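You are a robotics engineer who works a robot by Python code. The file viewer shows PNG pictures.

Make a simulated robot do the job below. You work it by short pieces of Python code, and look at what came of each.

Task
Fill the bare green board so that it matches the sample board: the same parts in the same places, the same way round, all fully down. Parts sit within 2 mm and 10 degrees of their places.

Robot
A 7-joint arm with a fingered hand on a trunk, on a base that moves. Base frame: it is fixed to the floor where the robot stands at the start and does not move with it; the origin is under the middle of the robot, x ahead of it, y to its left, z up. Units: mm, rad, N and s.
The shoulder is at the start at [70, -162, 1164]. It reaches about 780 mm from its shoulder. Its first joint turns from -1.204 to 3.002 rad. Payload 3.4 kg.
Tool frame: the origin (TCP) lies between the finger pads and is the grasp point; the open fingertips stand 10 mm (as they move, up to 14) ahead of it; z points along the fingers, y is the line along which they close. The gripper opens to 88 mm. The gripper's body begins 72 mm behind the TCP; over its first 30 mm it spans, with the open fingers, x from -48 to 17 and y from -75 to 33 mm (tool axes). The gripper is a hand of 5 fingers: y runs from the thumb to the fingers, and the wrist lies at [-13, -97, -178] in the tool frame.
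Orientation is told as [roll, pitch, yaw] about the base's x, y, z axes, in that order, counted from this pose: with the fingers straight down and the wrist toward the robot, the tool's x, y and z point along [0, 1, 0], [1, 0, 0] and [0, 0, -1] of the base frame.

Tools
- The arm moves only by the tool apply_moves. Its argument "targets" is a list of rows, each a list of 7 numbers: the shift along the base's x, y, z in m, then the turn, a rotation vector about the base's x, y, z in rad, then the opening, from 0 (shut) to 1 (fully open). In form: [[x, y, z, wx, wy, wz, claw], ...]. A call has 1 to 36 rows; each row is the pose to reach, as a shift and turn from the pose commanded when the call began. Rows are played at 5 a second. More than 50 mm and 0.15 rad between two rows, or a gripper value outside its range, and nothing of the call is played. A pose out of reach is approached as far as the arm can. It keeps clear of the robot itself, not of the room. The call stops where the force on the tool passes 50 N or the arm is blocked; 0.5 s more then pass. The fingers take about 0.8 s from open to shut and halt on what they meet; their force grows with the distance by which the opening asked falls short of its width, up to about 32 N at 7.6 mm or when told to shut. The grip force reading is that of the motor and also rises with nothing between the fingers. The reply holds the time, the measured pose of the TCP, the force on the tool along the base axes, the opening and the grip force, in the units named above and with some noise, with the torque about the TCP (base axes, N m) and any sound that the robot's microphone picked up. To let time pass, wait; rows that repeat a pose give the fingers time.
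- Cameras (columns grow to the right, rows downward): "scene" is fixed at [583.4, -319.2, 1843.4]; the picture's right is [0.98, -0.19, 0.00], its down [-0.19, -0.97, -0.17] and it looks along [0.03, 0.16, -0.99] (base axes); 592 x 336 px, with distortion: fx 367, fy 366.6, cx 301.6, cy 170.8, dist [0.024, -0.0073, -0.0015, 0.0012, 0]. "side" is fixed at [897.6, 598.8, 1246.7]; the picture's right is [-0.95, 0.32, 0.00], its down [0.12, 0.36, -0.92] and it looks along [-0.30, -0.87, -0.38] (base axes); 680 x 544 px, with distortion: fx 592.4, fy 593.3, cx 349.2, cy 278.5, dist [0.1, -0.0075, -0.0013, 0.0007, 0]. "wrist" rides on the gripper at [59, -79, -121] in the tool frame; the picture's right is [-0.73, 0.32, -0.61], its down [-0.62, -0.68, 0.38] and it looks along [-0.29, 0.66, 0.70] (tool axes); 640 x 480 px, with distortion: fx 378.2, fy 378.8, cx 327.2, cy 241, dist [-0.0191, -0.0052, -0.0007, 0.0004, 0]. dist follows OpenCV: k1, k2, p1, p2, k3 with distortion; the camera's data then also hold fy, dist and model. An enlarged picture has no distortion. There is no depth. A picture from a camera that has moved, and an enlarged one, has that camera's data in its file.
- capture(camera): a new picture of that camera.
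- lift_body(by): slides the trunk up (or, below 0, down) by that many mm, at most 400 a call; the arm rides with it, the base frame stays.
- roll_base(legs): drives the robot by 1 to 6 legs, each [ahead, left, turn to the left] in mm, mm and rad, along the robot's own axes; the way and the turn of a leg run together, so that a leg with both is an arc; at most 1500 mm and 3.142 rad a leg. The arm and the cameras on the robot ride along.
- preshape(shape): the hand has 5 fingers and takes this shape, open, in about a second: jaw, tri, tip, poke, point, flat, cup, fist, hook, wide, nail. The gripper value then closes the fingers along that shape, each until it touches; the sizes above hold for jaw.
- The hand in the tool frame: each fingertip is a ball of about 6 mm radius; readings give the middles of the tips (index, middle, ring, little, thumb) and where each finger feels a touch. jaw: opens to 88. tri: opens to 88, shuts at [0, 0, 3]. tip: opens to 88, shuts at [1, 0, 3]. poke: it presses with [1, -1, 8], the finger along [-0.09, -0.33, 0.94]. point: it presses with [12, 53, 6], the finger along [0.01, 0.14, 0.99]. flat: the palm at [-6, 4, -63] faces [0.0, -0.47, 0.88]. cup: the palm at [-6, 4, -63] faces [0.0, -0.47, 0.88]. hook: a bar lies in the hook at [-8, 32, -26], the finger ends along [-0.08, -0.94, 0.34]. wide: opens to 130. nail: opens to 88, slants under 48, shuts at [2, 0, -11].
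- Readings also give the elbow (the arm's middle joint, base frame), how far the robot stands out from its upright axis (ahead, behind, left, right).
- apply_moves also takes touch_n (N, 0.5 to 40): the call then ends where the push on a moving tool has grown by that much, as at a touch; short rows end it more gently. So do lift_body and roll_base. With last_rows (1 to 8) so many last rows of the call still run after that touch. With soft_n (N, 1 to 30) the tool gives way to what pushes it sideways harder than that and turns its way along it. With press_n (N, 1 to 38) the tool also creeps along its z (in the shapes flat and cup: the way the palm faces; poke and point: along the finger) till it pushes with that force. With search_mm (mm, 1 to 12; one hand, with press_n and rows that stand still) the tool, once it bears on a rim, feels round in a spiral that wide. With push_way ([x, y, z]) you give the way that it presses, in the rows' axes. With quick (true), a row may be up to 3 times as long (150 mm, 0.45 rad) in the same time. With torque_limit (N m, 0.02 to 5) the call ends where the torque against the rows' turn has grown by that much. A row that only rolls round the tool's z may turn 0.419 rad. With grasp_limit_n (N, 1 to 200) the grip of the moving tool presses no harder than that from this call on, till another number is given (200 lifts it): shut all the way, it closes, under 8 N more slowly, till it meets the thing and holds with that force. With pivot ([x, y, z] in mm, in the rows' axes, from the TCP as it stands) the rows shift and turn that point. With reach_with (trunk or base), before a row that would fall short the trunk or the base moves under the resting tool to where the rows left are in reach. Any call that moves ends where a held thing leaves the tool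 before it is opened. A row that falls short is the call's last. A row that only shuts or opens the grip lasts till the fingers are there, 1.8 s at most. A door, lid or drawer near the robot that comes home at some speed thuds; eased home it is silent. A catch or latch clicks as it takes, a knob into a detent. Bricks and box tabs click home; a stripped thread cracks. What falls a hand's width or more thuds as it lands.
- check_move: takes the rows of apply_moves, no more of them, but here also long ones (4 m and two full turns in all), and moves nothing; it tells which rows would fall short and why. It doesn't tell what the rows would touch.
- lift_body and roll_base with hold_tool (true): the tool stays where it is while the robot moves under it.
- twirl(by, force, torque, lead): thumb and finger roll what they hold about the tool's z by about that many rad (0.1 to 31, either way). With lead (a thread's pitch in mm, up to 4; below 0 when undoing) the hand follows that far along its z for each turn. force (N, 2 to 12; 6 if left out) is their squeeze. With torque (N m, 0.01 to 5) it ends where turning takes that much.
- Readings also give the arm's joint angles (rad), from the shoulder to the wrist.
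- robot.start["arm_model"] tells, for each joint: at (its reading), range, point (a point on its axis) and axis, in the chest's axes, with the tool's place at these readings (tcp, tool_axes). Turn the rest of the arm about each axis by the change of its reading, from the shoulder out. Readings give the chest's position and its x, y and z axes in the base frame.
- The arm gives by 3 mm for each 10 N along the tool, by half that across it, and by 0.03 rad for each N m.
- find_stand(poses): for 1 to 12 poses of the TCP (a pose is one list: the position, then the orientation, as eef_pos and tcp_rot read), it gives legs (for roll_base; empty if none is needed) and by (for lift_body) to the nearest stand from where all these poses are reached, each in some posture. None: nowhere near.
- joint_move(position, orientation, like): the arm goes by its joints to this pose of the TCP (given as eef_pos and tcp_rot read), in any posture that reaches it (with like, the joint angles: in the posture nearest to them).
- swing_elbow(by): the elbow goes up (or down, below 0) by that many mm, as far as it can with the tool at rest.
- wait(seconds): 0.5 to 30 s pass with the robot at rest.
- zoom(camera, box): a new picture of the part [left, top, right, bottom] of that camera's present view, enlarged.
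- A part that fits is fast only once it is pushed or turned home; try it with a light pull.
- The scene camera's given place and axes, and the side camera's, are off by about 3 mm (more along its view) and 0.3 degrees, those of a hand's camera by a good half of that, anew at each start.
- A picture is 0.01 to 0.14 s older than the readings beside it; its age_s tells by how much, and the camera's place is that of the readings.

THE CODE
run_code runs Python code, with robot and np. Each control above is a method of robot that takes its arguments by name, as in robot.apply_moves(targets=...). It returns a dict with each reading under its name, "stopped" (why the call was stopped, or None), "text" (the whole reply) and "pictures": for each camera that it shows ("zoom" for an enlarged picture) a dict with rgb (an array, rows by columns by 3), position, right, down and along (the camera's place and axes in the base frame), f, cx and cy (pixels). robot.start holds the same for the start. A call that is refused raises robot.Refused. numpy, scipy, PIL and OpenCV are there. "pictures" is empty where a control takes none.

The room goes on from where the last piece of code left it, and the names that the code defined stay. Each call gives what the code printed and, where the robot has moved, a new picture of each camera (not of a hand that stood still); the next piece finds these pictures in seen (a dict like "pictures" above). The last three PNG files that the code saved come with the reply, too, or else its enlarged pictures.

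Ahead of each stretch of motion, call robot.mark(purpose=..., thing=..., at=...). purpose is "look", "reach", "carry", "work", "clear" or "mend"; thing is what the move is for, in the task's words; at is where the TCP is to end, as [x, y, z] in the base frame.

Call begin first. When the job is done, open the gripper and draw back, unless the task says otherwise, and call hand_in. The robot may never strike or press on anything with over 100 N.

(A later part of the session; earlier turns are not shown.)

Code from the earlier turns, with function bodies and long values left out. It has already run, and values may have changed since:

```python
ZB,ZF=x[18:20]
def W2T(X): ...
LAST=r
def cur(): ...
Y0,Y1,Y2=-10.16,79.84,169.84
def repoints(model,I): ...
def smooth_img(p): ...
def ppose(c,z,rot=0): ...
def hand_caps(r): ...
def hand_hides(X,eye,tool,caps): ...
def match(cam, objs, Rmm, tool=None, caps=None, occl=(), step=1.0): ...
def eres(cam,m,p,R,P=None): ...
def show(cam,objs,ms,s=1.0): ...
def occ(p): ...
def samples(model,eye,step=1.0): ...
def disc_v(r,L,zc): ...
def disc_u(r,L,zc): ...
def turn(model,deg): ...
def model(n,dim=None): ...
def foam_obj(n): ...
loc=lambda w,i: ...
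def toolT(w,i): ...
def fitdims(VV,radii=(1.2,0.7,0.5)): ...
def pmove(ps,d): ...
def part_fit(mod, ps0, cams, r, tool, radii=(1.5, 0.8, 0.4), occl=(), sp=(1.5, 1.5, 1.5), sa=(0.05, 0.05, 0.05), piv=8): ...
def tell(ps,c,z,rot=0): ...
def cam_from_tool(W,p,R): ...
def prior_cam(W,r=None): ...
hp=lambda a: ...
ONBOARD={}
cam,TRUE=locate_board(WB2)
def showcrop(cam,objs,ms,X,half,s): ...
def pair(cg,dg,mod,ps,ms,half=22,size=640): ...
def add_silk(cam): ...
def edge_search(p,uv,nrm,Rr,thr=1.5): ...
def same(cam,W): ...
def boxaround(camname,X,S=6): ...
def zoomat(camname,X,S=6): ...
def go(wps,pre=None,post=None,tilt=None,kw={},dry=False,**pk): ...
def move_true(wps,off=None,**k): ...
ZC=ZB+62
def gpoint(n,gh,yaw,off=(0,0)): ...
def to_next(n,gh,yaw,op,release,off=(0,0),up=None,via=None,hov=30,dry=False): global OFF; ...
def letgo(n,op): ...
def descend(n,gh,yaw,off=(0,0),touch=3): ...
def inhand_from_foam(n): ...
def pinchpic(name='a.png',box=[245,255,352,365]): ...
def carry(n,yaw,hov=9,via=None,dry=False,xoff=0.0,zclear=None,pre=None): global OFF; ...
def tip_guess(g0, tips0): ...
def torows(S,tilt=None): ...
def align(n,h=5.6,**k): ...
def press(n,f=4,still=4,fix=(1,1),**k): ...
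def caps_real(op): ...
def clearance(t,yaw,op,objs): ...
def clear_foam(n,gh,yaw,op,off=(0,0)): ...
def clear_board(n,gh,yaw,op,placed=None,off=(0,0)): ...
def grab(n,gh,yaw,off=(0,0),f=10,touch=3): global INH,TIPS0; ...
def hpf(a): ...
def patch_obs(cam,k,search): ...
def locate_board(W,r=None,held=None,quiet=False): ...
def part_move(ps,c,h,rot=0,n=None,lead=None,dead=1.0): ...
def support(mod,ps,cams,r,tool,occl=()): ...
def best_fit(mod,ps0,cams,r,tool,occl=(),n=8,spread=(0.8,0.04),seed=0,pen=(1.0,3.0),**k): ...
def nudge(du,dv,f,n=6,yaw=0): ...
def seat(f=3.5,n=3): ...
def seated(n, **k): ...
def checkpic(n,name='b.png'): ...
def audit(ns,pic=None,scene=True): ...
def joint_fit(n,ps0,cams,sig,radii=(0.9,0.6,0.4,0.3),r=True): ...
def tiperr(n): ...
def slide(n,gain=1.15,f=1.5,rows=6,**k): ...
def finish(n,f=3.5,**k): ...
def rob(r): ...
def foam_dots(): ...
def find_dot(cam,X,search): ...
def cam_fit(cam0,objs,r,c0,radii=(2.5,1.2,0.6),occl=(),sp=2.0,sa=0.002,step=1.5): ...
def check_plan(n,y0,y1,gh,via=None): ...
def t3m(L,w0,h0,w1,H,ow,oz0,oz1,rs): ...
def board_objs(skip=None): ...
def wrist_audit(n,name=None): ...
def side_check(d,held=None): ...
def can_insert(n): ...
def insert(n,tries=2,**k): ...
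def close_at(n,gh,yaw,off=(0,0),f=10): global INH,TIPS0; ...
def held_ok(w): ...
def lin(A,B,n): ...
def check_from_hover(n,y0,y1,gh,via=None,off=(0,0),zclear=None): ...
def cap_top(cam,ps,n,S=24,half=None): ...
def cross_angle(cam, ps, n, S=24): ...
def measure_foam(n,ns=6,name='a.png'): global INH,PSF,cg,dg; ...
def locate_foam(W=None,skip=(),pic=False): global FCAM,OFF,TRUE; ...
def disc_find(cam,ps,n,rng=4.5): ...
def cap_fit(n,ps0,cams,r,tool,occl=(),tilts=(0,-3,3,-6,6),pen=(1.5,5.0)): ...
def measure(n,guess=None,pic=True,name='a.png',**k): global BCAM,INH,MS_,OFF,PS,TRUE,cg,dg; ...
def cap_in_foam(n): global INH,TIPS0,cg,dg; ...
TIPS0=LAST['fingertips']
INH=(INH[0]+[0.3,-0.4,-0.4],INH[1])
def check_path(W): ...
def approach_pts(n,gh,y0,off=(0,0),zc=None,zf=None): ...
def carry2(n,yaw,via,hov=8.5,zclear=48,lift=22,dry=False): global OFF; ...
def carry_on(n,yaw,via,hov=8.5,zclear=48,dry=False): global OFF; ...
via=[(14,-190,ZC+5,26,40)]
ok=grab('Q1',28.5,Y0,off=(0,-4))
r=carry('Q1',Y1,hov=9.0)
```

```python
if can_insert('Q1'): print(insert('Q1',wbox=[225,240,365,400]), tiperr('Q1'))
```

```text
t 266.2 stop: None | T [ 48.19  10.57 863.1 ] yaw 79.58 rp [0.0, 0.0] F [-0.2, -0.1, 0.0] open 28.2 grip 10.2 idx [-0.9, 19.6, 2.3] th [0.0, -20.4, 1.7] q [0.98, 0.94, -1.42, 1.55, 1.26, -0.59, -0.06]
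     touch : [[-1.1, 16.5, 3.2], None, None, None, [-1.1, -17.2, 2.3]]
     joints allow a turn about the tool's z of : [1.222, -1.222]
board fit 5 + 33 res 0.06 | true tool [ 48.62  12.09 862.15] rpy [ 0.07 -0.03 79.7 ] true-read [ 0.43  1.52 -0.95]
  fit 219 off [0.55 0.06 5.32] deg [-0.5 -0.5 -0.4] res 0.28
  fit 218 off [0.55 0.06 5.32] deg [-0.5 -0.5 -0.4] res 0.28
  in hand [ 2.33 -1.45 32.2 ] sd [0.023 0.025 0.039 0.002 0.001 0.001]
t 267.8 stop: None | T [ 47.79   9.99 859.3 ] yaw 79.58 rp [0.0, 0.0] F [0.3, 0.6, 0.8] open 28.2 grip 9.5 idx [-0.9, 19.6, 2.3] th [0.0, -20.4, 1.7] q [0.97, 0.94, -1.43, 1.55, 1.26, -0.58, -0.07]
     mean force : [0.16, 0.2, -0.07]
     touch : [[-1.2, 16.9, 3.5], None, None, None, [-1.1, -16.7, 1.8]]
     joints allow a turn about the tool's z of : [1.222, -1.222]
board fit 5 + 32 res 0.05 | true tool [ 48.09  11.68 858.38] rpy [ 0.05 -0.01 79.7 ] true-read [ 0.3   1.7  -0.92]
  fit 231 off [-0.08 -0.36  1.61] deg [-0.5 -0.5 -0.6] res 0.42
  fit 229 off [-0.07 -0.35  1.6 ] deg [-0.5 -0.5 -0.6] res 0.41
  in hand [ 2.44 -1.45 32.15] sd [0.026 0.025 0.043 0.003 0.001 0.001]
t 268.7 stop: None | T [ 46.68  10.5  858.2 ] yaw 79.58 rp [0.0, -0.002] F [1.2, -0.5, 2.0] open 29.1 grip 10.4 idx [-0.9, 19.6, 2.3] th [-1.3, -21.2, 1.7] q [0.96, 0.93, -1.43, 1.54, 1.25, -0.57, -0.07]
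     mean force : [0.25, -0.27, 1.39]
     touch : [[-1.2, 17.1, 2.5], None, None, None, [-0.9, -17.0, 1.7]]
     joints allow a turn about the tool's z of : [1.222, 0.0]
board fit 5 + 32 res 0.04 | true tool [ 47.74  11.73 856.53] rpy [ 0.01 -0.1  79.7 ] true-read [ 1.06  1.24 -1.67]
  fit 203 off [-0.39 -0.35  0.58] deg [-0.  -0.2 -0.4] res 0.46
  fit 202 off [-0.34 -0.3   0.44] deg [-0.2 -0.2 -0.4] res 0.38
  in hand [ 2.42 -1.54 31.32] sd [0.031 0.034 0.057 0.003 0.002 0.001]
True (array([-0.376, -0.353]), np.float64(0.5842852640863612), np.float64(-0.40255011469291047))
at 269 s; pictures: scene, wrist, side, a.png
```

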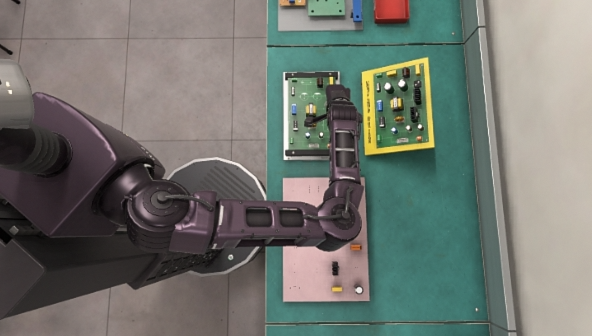

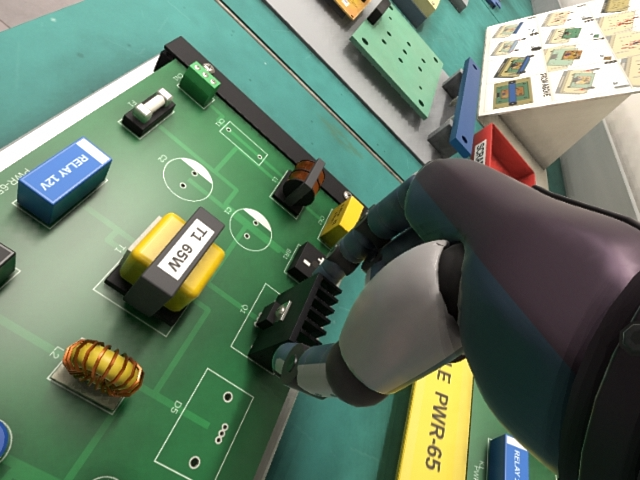

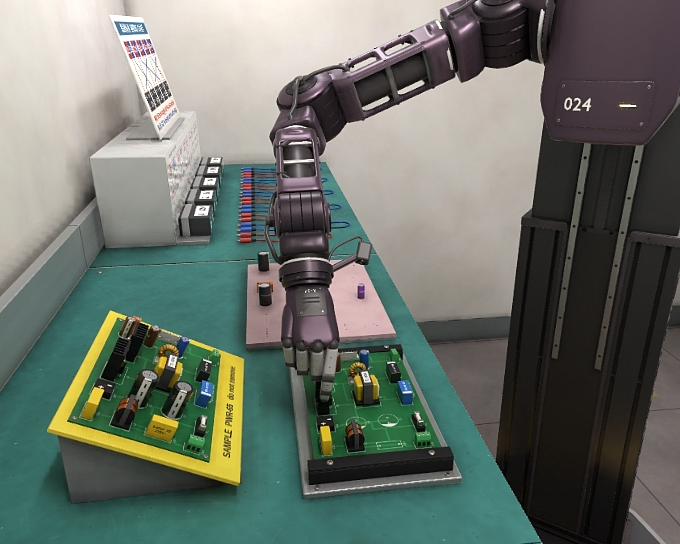

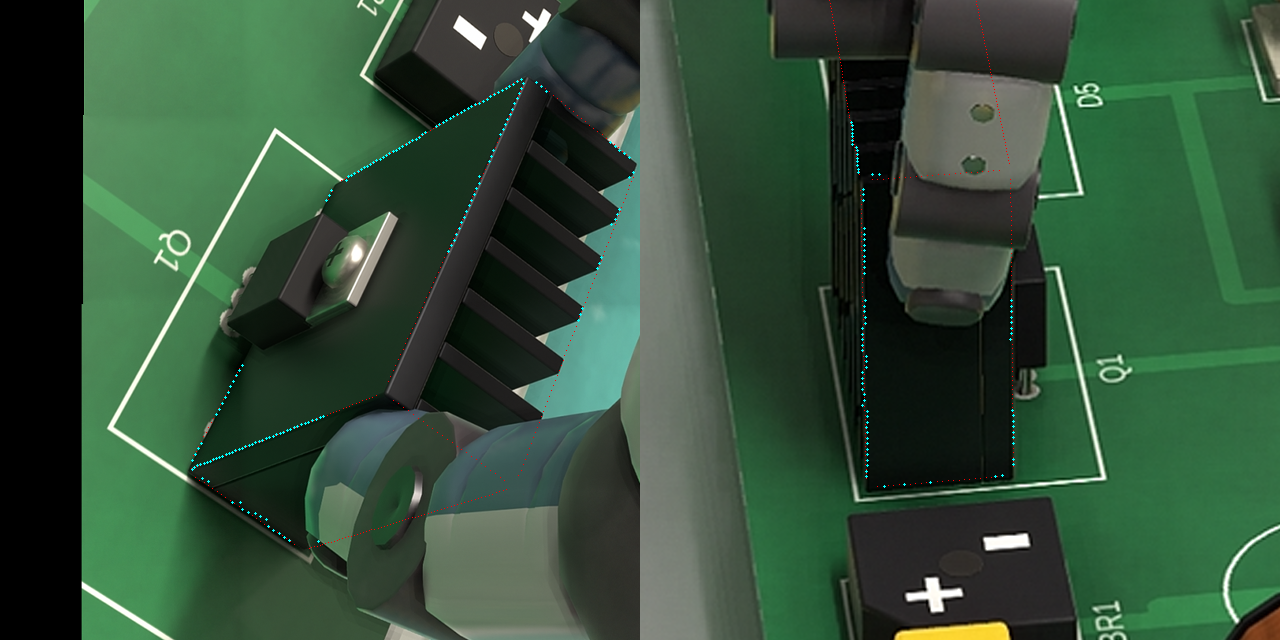

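```python
rows=to_next('D5',29,Y0,25,42,off=(-4,0),up=ZC+14,dry=True)
if rows: print(np.array([[*(W2T(TRUE[0]+np.array(q[:3])*1000)-[0,0,ZB]),np.degrees(q[5]),q[6]*88] for q in rows]).round(1))
print(check_plan('D5',Y0,Y0,29))
```

```text
ok 16
[[  47.7   11.7   44.7   -0.    12.2]
 [  47.8    9.8   67.2   -0.4   33.6]
 [  47.9   -2.9   75.    -2.9   41. ]
 [  48.1  -33.3   74.4   -9.    40.3]
 [  48.5  -72.    73.   -16.7   38.8]
 [  48.9 -110.7   71.7  -24.4   37.4]
 [  49.2 -149.4   70.3  -32.1   35.9]
 [  49.6 -188.1   68.9  -39.9   34.4]
 [  49.9 -226.8   67.5  -47.6   33. ]
 [  50.3 -265.5   66.2  -55.3   31.5]
 [  50.6 -304.2   64.8  -63.    30.1]
 [  51.  -342.9   63.4  -70.7   28.6]
 [  51.3 -381.6   62.1  -78.5   27.1]
 [  51.6 -416.3   60.8  -85.4   25.8]
 [  51.8 -434.3   55.1  -89.    25.1]
 [  51.8 -438.1   48.1  -89.7   25. ]]
every row is in reach
fingertips at the last pose, as now be
at 269 s; pictures: scene, wrist, side
```

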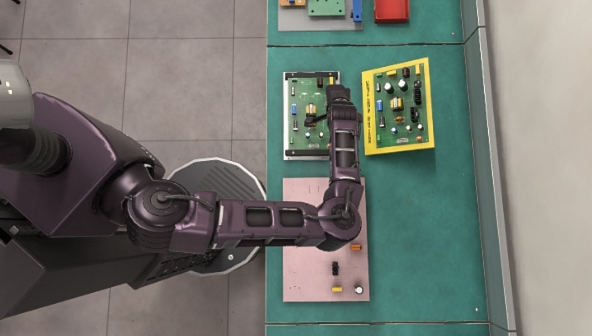

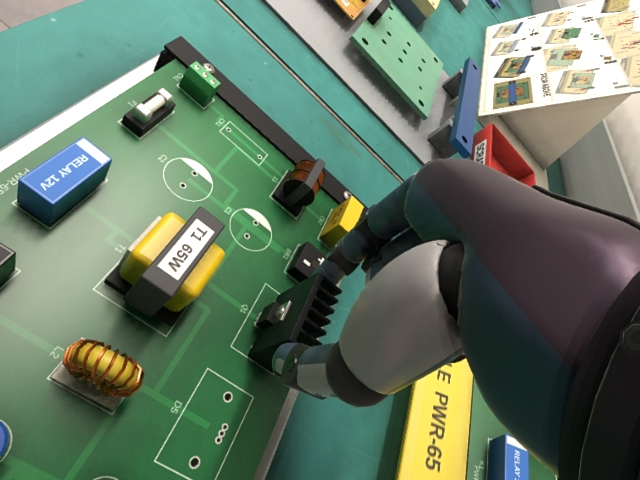

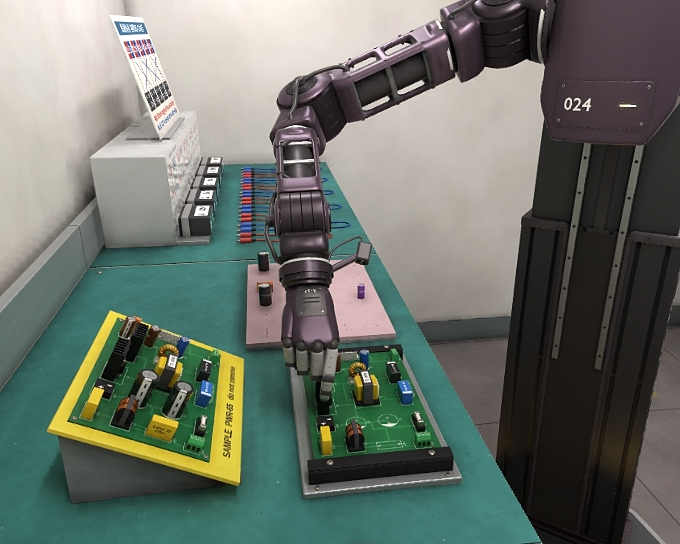

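```python
letgo('Q1',41)
r=to_next('D5',29,Y0,25,41,off=(-4,0),up=ZC+10)
if r: print(check_from_hover('D5',Y0,Y0,29,off=(-4,0))); audit(['Q1','T1','L2','C9'],'a.png')
```

```text
t 270.0 stop: None | T [ 45.     9.69 855.9 ] yaw 79.58 rp [0.0, 0.0] F [-0.4, -0.7, -0.8] open 41.5 grip 0.0 idx [0.9, 27.0, 3.1] th [-0.4, -28.1, 1.7] q [0.96, 0.93, -1.43, 1.54, 1.25, -0.57, -0.07]
     mean force : [0.16, -0.16, 0.93]
     joints allow a turn about the tool's z of : [1.222, 0.0]
16 rows
t 274.2 stop: None | T [  54.08 -439.55  876.5 ] yaw -10.08 rp [0.006, 0.002] F [0.2, -0.1, -0.1] open 24.6 grip 0.2 idx [0.8, 19.0, 3.5] th [-0.8, -18.7, 2.4] q [0.57, 1.87, -1.87, 2.13, -0.27, -0.77, 2.53]
     joints allow a turn about the tool's z of : [1.571, -0.524]
foam fit [ 0.24 -0.6  -1.36  0.1   0.81  1.31] res 0.24 (443, 16) [635, 635] | true tool [  55.7  -438.    873.88] rpy [  0.34   0.16 -10.01] true-read [ 1.61  1.55 -2.62]
(17, 'every row is in reach\nfingerti')
Q1 off [-0.33 -0.04  0.2 ] deg [-0.1  0.1  0.1] score 465 sd [0.04 0.05 0.04]
T1 off [0.3  0.38 0.33] deg [-0.2 -0.4  0.2] score 715 sd [0.02 0.04 0.03]
L2 off [ 0.76  0.91 -1.37] deg [  2.3 -12.6  -0.2] score 107 sd [0.12 0.12 0.34]
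C9 off [-0.01 -0.05  0.05] deg [ 0.  -0.2 -0. ] score 234 sd [0.04 0.08 0.06]
at 274 s; pictures: scene, wrist, side, f.png, a.png
```

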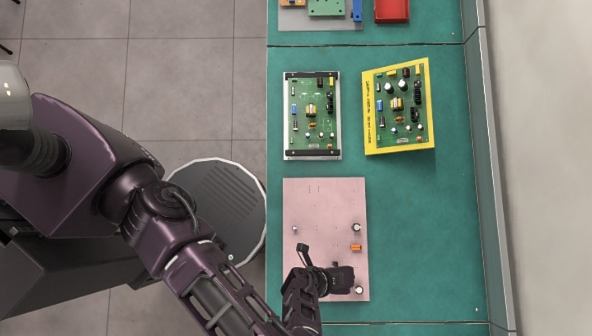

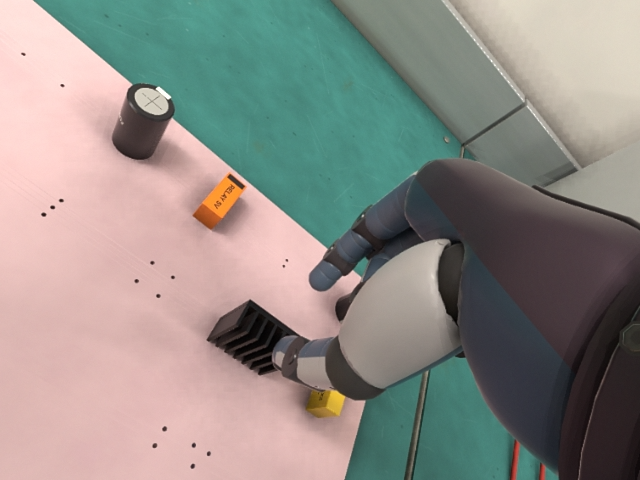

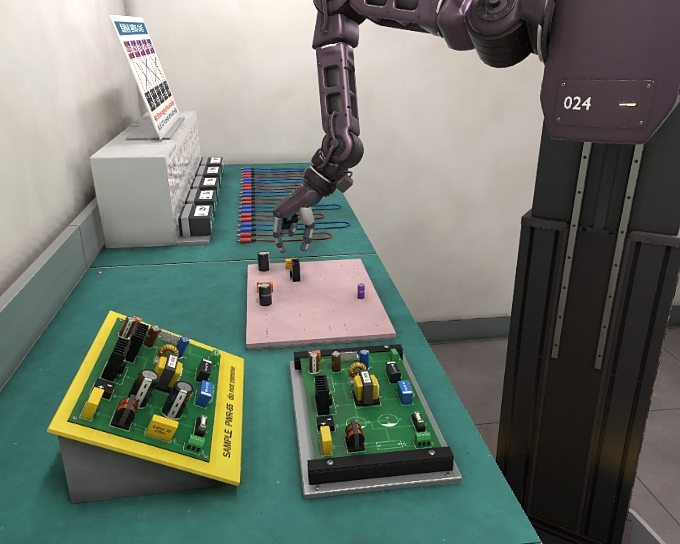

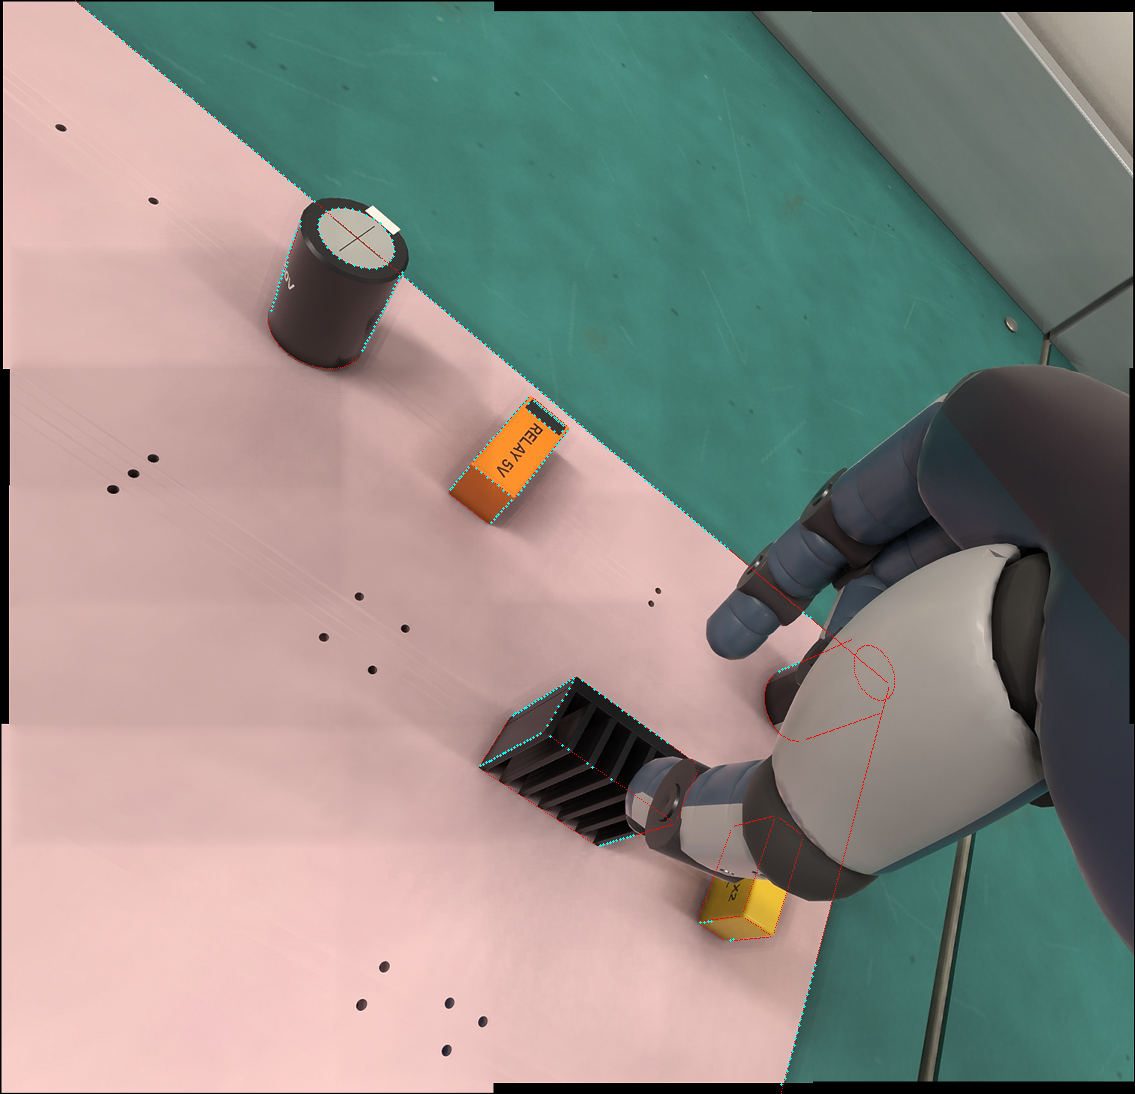

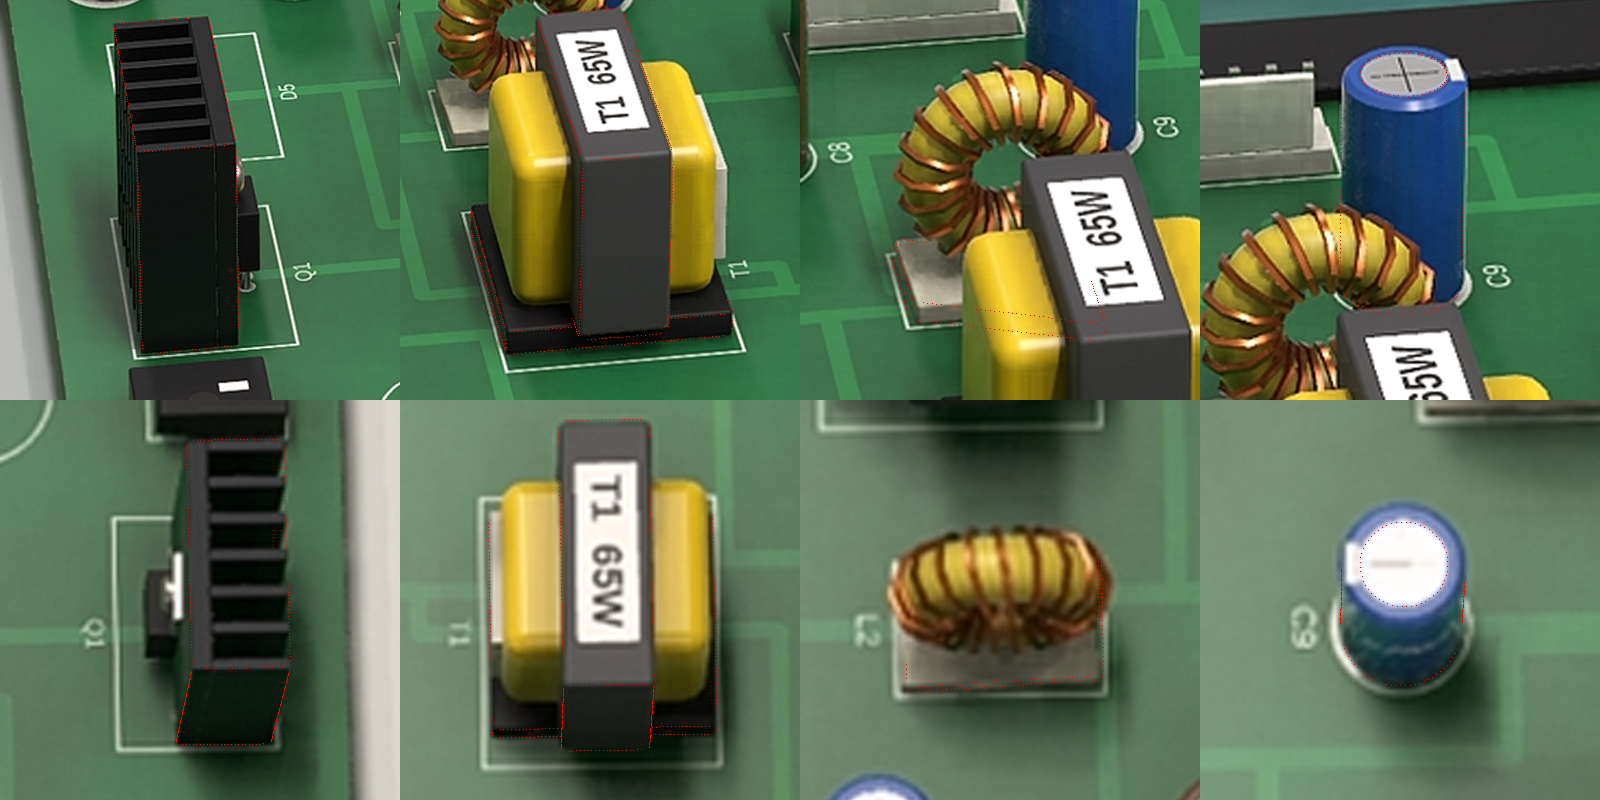

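```python
ok=grab('D5',29,Y0,off=(-4,0)); print(ok, LAST.get('touch'), INH[0])
```

```text
5 rows
t 276.1 stop: None | T [  48.93 -438.55  843.4 ] yaw -10.08 rp [-0.001, 0.002] F [-0.1, -0.6, -0.2] open 24.6 grip 0.0 idx [0.8, 19.0, 3.5] th [-0.8, -18.7, 2.4] q [0.57, 1.76, -1.93, 2.06, -0.31, -0.82, 2.6]
     joints allow a turn about the tool's z of : [1.571, -0.698]
foam fit [ 1.29 -0.38  2.51 -0.58  0.12  1.99] res 0.36 (384, 15) [564, 563] | true tool [  51.99 -437.06  843.31] rpy [-0.09  0.12 -9.97] true-read [ 3.06  1.49 -0.09]
grasp error in tool axes [ 0.27 -0.08 -0.15]
t 277.9 stop: None | T [  50.44 -437.36  844.4 ] yaw -10.08 rp [-0.001, 0.001] F [0.4, -1.0, -0.2] open 7.0 grip 9.9 idx [3.1, 9.2, 4.4] th [1.2, -12.0, 1.8] q [0.57, 1.76, -1.93, 2.06, -0.31, -0.82, 2.6]
     mean force : [0.61, -0.29, 0.21]
     touch : [[2.1, 5.8, 3.6], None, None, None, [1.0, -7.9, 1.9]]
     joints allow a turn about the tool's z of : [1.571, -0.698]
True [[2.1, 5.8, 3.6], None, None, None, [1.0, -7.9, 1.9]] [-0.234  3.746 32.148]
at 278 s; pictures: scene, wrist, side, a.png
```

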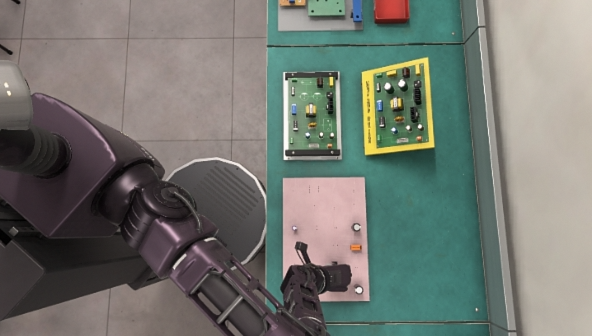

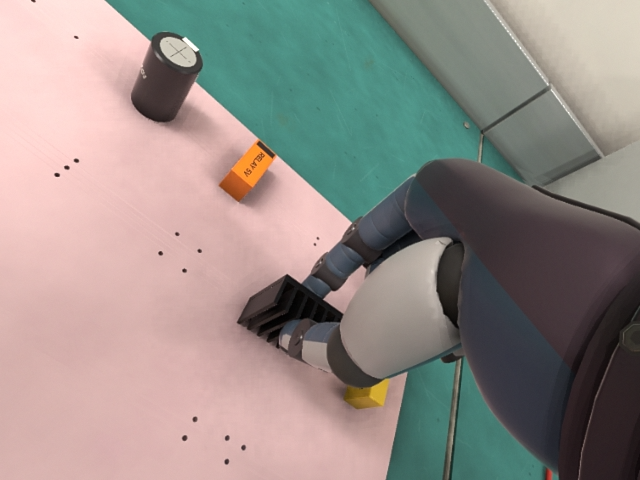

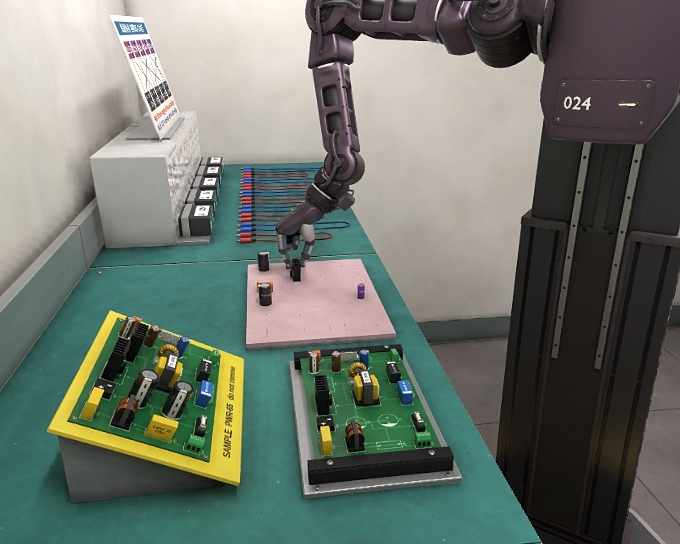

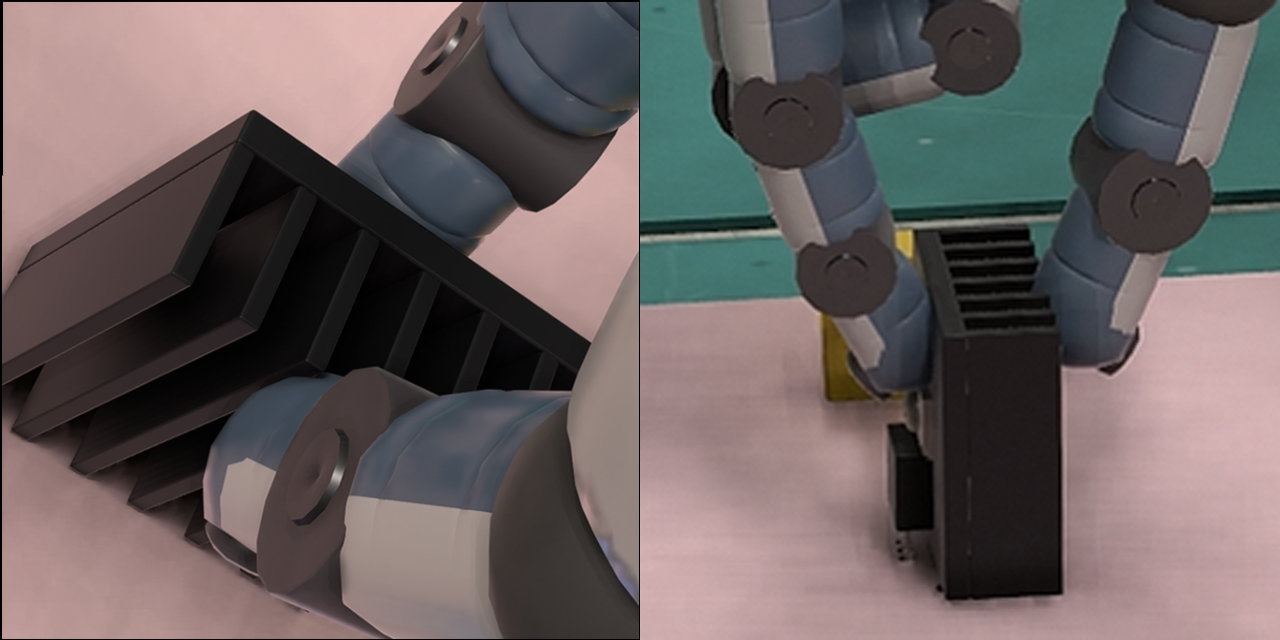

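```python
r=carry('D5',Y0,hov=9.0)
if r and abs(cur()[0][1]+37)<10: measure('D5',tip_guess(INH,TIPS0),ns=14,wbox=[225,240,365,400],spread=(0.9,0.04),pen=(2,5)); print(tiperr('D5'))
```

```text
16 rows
t 282.7 stop: None | T [ 36.45 -40.71 865.2 ] yaw -9.97 rp [-0.001, -0.002] F [-0.4, -0.1, 0.5] open 6.9 grip 9.9 idx [3.1, 9.2, 4.4] th [2.6, -12.6, 2.0] q [1.48, 0.66, -2.26, 1.83, 0.71, -1.33, 2.44]
     touch : [[3.0, 5.8, 4.3], None, None, None, [2.5, -7.6, 0.9]]
     joints allow a turn about the tool's z of : [1.396, -1.571]
board fit 1 + 19 res 0.06 | true tool [ 37.91 -39.14 863.83] rpy [-0.17 -0.09 -9.89] true-read [ 1.46  1.57 -1.37]
  fit 303 off [-2.81 -0.38  7.33] deg [ 2.   1.8 -0.7] res 0.35
  fit 223 off [-0.51 -0.15  7.05] deg [ 0.5 -1.9 -1.8] res 0.67
  in hand [ 1.45  0.94 31.88] sd [0.027 0.026 0.03  0.001 0.001 0.001]
(array([-2.941, -0.232]), np.float64(7.326666054106909), np.float64(-0.6797698284618571))
at 283 s; pictures: scene, wrist, side, a.png
```

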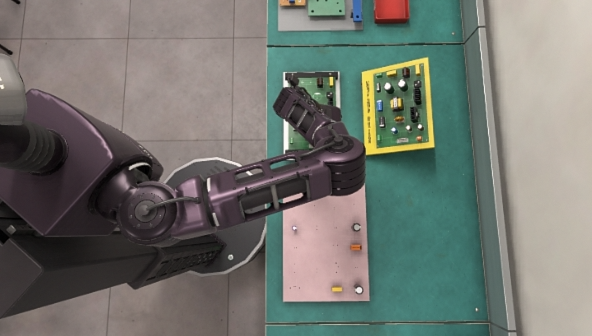

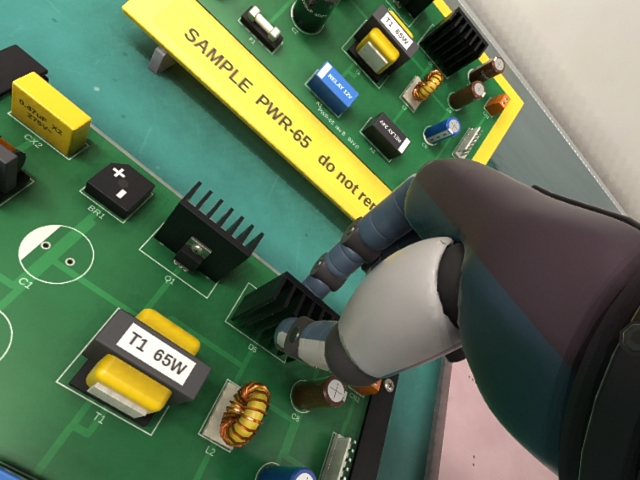

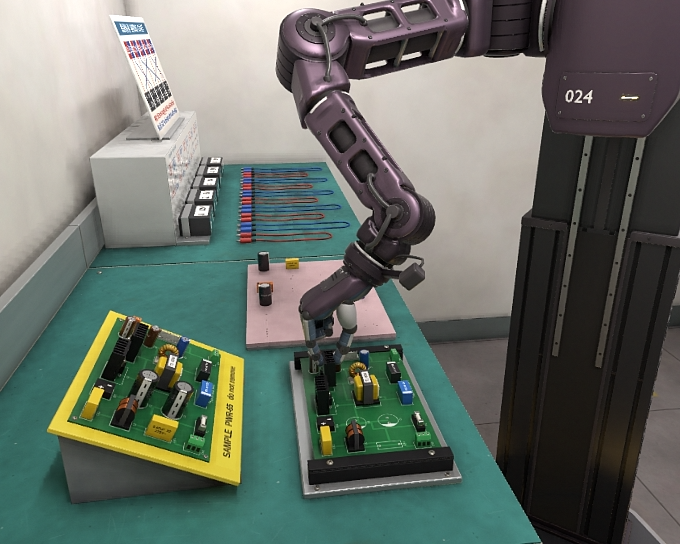

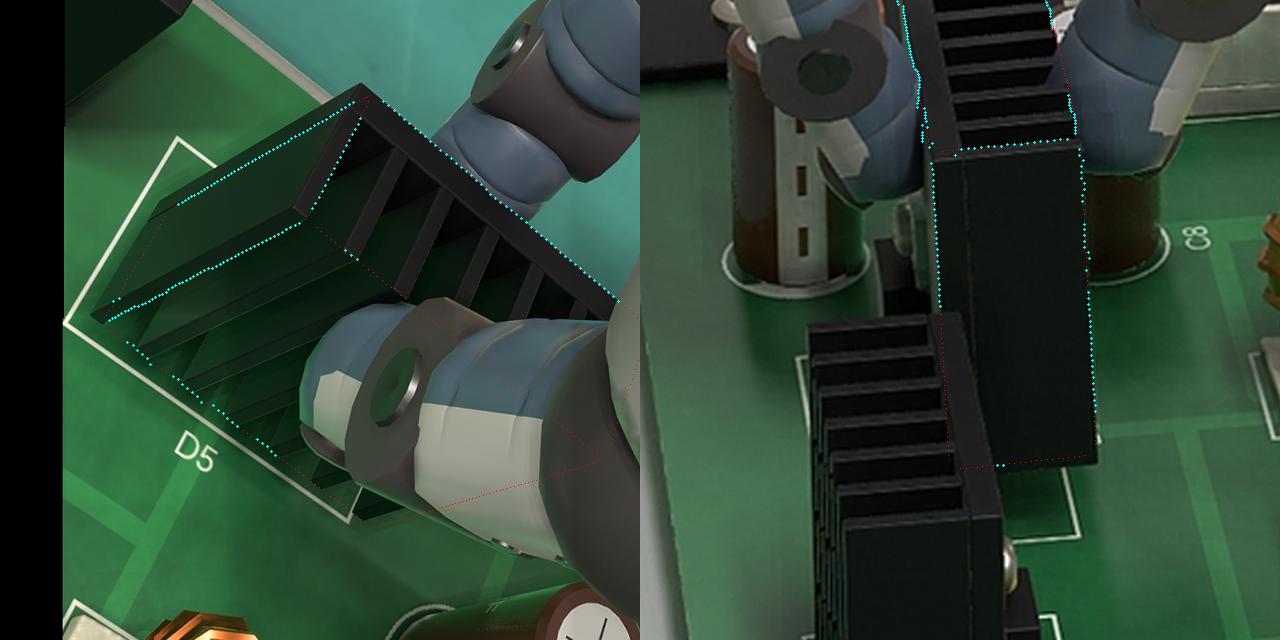

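```python
g0=(INH[0]+[1.5,0,0],INH[1])
measure('D5',g0,ns=10,wbox=[215,240,365,400],spread=(0.3,0.015),pen=(1,4)); print(tiperr('D5'))
```

```text
board fit 1 + 18 res 0.06 | true tool [ 37.91 -39.14 863.83] rpy [-0.17 -0.09 -9.89] true-read [ 1.45  1.57 -1.37]
  fit 357 off [-2.88  0.93  7.38] deg [ 1.7  2.  -1.2] res 0.39
  fit 357 off [-2.88  0.93  7.37] deg [ 1.7  2.  -1.2] res 0.39
  in hand [ 2.76  0.87 31.82] sd [0.028 0.02  0.026 0.001 0.001 0.001]
(array([-3.024,  1.053]), np.float64(7.378342272669215), np.float64(-1.18359777666125))
at 283 s; pictures: a.png
```

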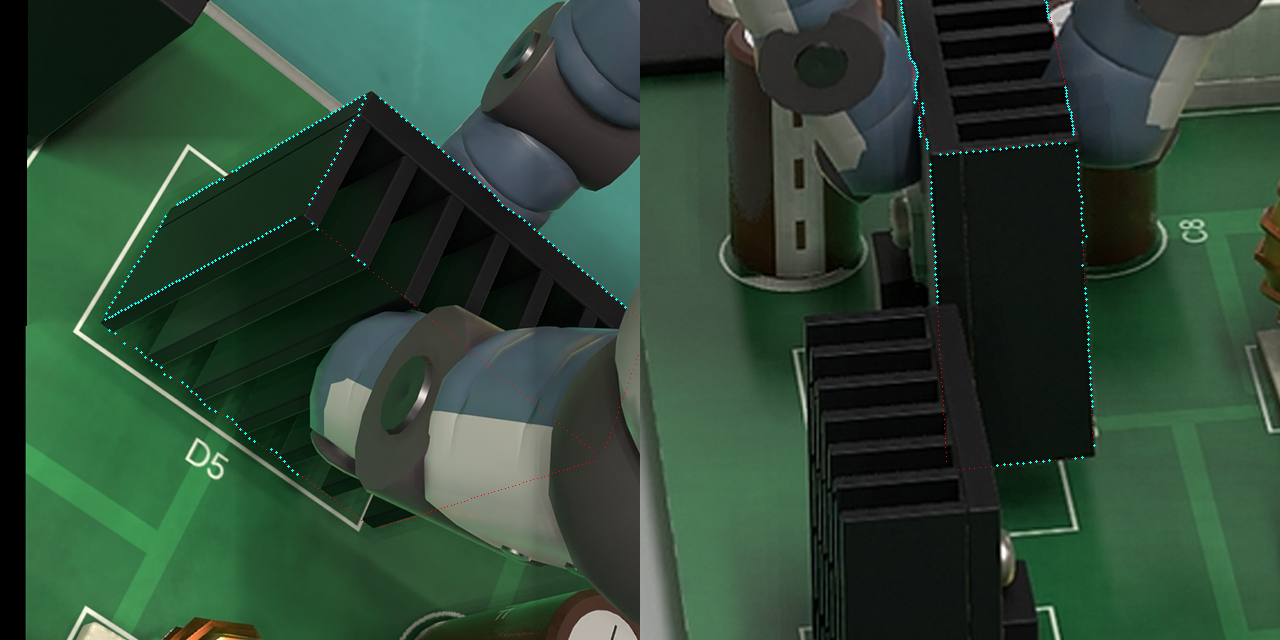

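```python
WB=[215,240,365,400]
if can_insert('D5'): align('D5',h=5.3,wbox=WB,ns=8,pen=(0.8,2.5)); print(tiperr('D5'))
```

```text
t 283.4 stop: None | T [ 38.38 -41.28 863.3 ] yaw -9.34 rp [-0.033, -0.038] F [-0.1, 0.0, -0.3] open 6.9 grip 9.8 idx [3.1, 9.2, 4.4] th [2.6, -12.6, 2.0] q [1.47, 0.64, -2.27, 1.81, 0.71, -1.36, 2.43]
     touch : [[3.1, 6.1, 4.4], None, None, None, [3.4, -8.6, 2.2]]
     joints allow a turn about the tool's z of : [1.222, -1.571]
board fit 1 + 19 res 0.05 | true tool [ 40.09 -39.43 862.03] rpy [-1.94 -2.1  -9.1 ] true-read [ 1.71  1.84 -1.27]
  fit 336 off [ 0.27 -0.23  5.68] deg [ 0.1  0.  -0.5] res 0.46
  fit 336 off [ 0.29 -0.23  5.68] deg [ 0.1  0.  -0.5] res 0.44
  in hand [ 2.84  0.75 31.69] sd [0.027 0.019 0.032 0.001 0.001 0.001]
(array([ 0.271, -0.226]), np.float64(5.68476677797014), np.float64(-0.4741894407873316))
at 283 s; pictures: scene, wrist, side, a.png
```

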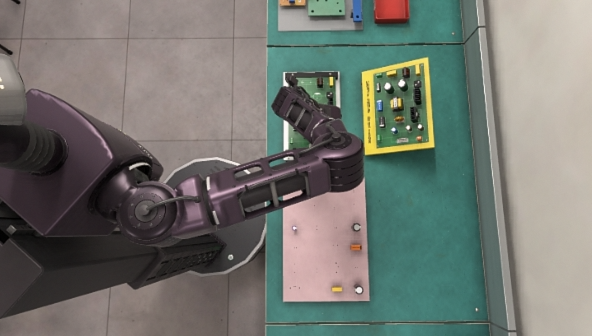

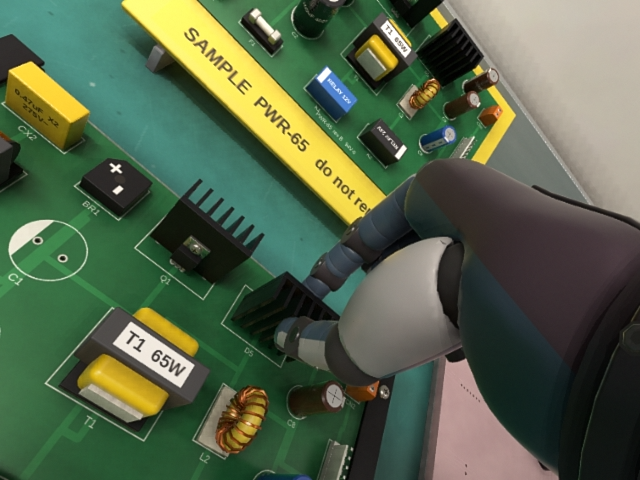

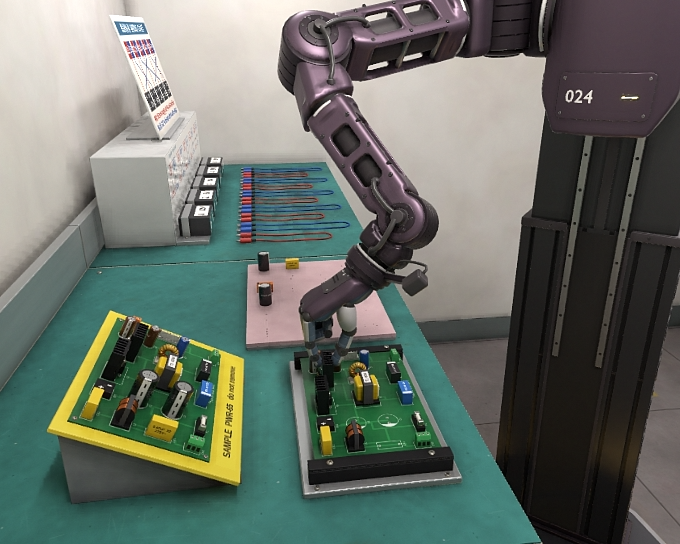

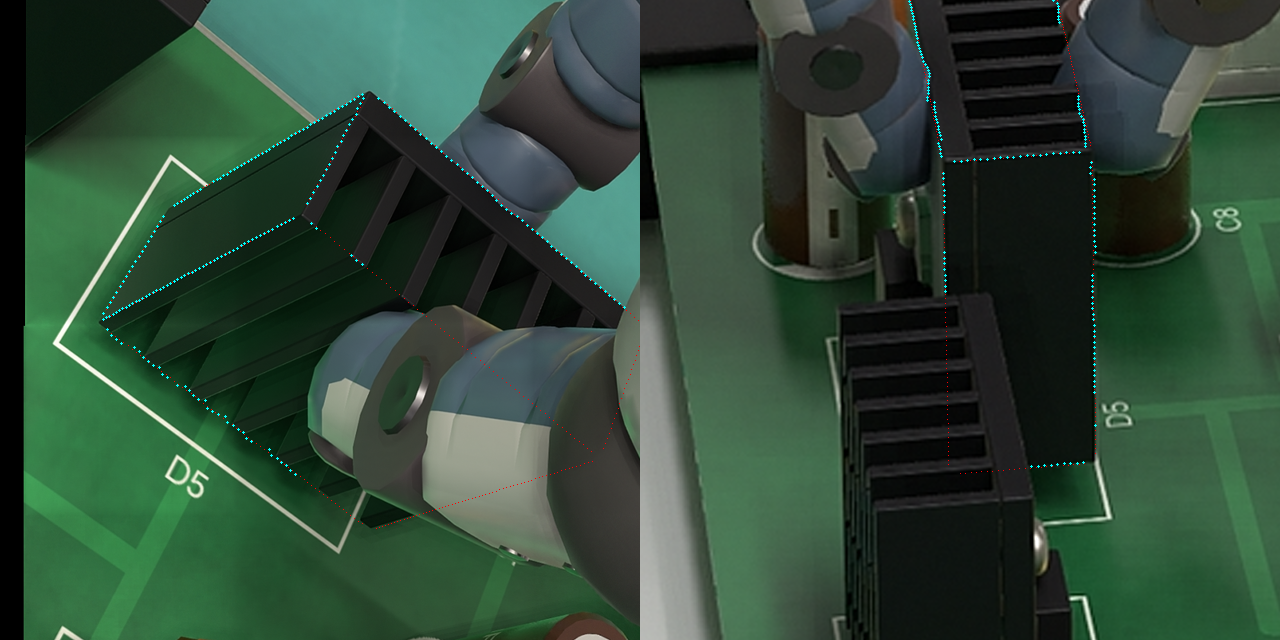

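```python
seat(3.5,5); measure('D5',wbox=WB,ns=8,pen=(0.8,2.5)); print(tiperr('D5'))
```

```text
t 284.9 stop: None | T [ 38.89 -40.68 856.7 ] yaw -9.34 rp [-0.031, -0.038] F [0.2, -0.2, -0.1] open 6.9 grip 9.9 idx [3.1, 9.2, 4.4] th [2.6, -12.6, 2.0] q [1.45, 0.63, -2.27, 1.79, 0.7, -1.35, 2.43]
     mean force : [0.41, 0.01, -0.19]
     touch : [[3.2, 5.9, 3.9], None, None, None, [2.7, -7.9, 2.9]]
     joints allow a turn about the tool's z of : [1.396, -1.571]
board fit 1 + 18 res 0.07 | true tool [ 40.41 -39.34 856.57] rpy [-1.89 -2.14 -9.09] true-read [ 1.53  1.34 -0.13]
  fit 327 off [ 0.18 -0.16  0.14] deg [ 0.1  0.9 -0.3] res 0.38
  fit 326 off [ 0.18 -0.16  0.14] deg [ 0.1  0.9 -0.3] res 0.37
  in hand [ 2.8   0.31 31.76] sd [0.031 0.021 0.03  0.001 0.001 0.001]
(array([ 0.116, -0.157]), np.float64(0.1354582789709866), np.float64(-0.25766301643037615))
at 285 s; pictures: scene, wrist, side, a.png
```

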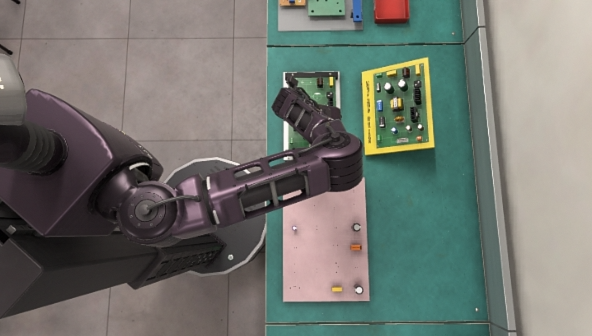

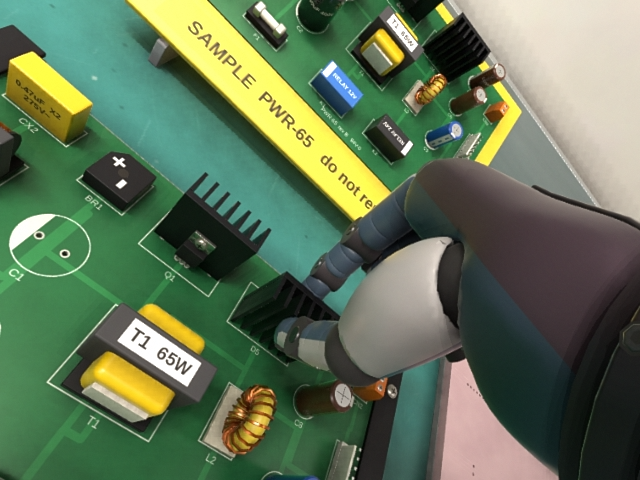

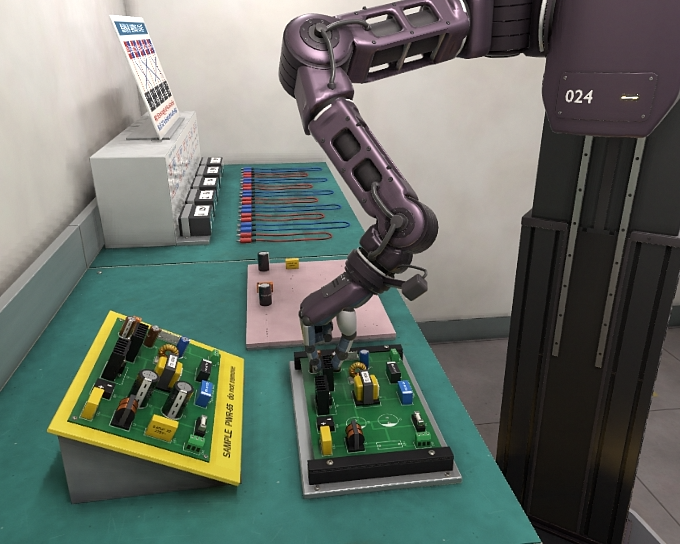

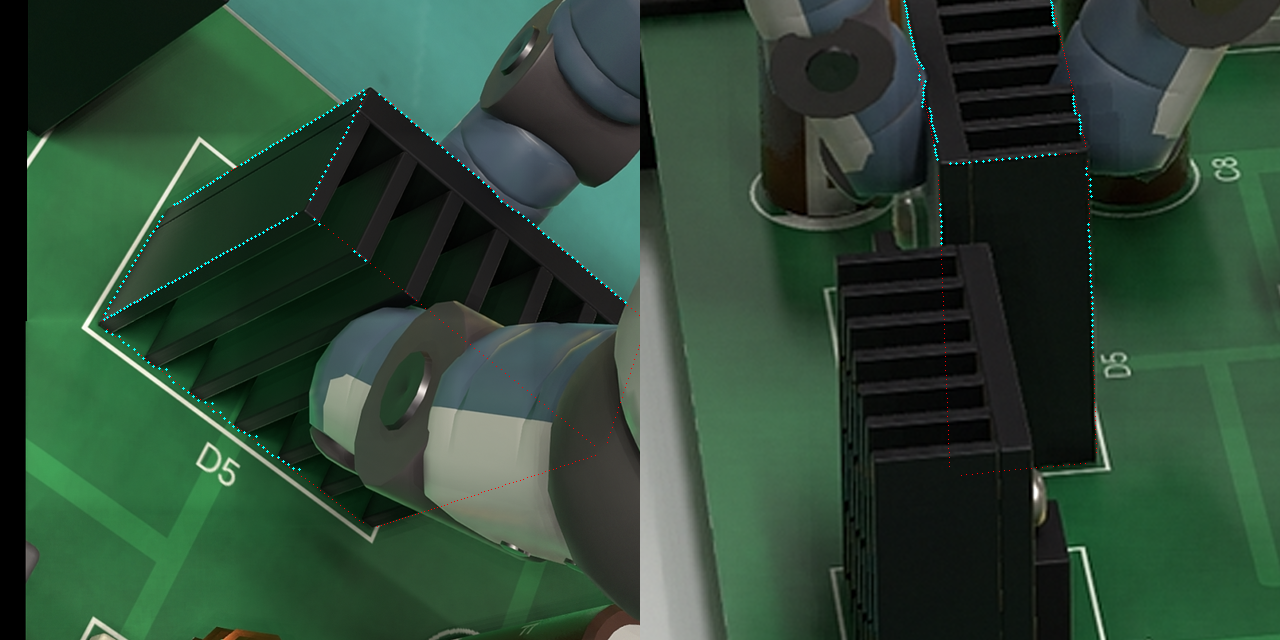

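```python
placed=list(ONBOARD)+['D5']
print(clear_foam('CX1',13,Y1,21),clear_board('CX1',13,Y1,18,placed=placed)); print(check_plan('CX1',Y1,Y1,13))
print(check_plan('CX1',Y1,Y1,13,via=[(30,-300,ZB+70,Y1-15),(0,-120,ZB+74,Y1-20),(-10,0,ZB+74,Y1-10)]))
if to_next('CX1',13,Y1,21,21,up=ZC+10,dry=True):
    letgo('D5',21)
    r=to_next('CX1',13,Y1,21,21,up=ZC+10)
    if r: print(check_from_hover('CX1',Y1,Y1,13))
```

```text
[(19.8, 'C1'), (77.4, 'RO'), (122.2, 'C2')] [(2.7, 'rail+'), (20.2, 'L1'), (21.9, 'CN1')]
every row is in reach
fingertips at the last pose, as now be
every row is in reach
fingertips at the last pose, as now be
ok 16
t 286.2 stop: None | T [ 39.   -40.76 856.5 ] yaw -9.34 rp [-0.031, -0.038] F [-0.5, 0.2, -0.2] open 22.3 grip 0.0 idx [0.7, 16.4, 3.6] th [0.0, -17.2, 2.9] q [1.45, 0.63, -2.27, 1.79, 0.7, -1.35, 2.43]
     mean force : [-0.1, -0.17, 0.17]
     joints allow a turn about the tool's z of : [1.396, -1.571]
16 rows
t 290.0 stop: None | T [  53.45 -493.82  857.9 ] yaw 80.16 rp [-0.001, -0.001] F [-0.6, -0.6, 0.1] open 22.2 grip 0.1 idx [0.7, 16.4, 3.6] th [0.0, -17.2, 2.9] q [0.99, 1.78, -2.3, 1.34, 0.24, 0.83, 0.59]
     joints allow a turn about the tool's z of : [2.443, -4.014]
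foam fit [-0.07  0.63  0.77 -2.27  0.09 -0.17] res 0.12 (698, 41) [1190, 1190] | true tool [  54.62 -491.49  857.3 ] rpy [-0.07  0.07 80.15] true-read [ 1.18  2.33 -0.6 ]
(21, 'every row is in reach\nfingerti')
at 290 s; pictures: scene, wrist, side, f.png
```

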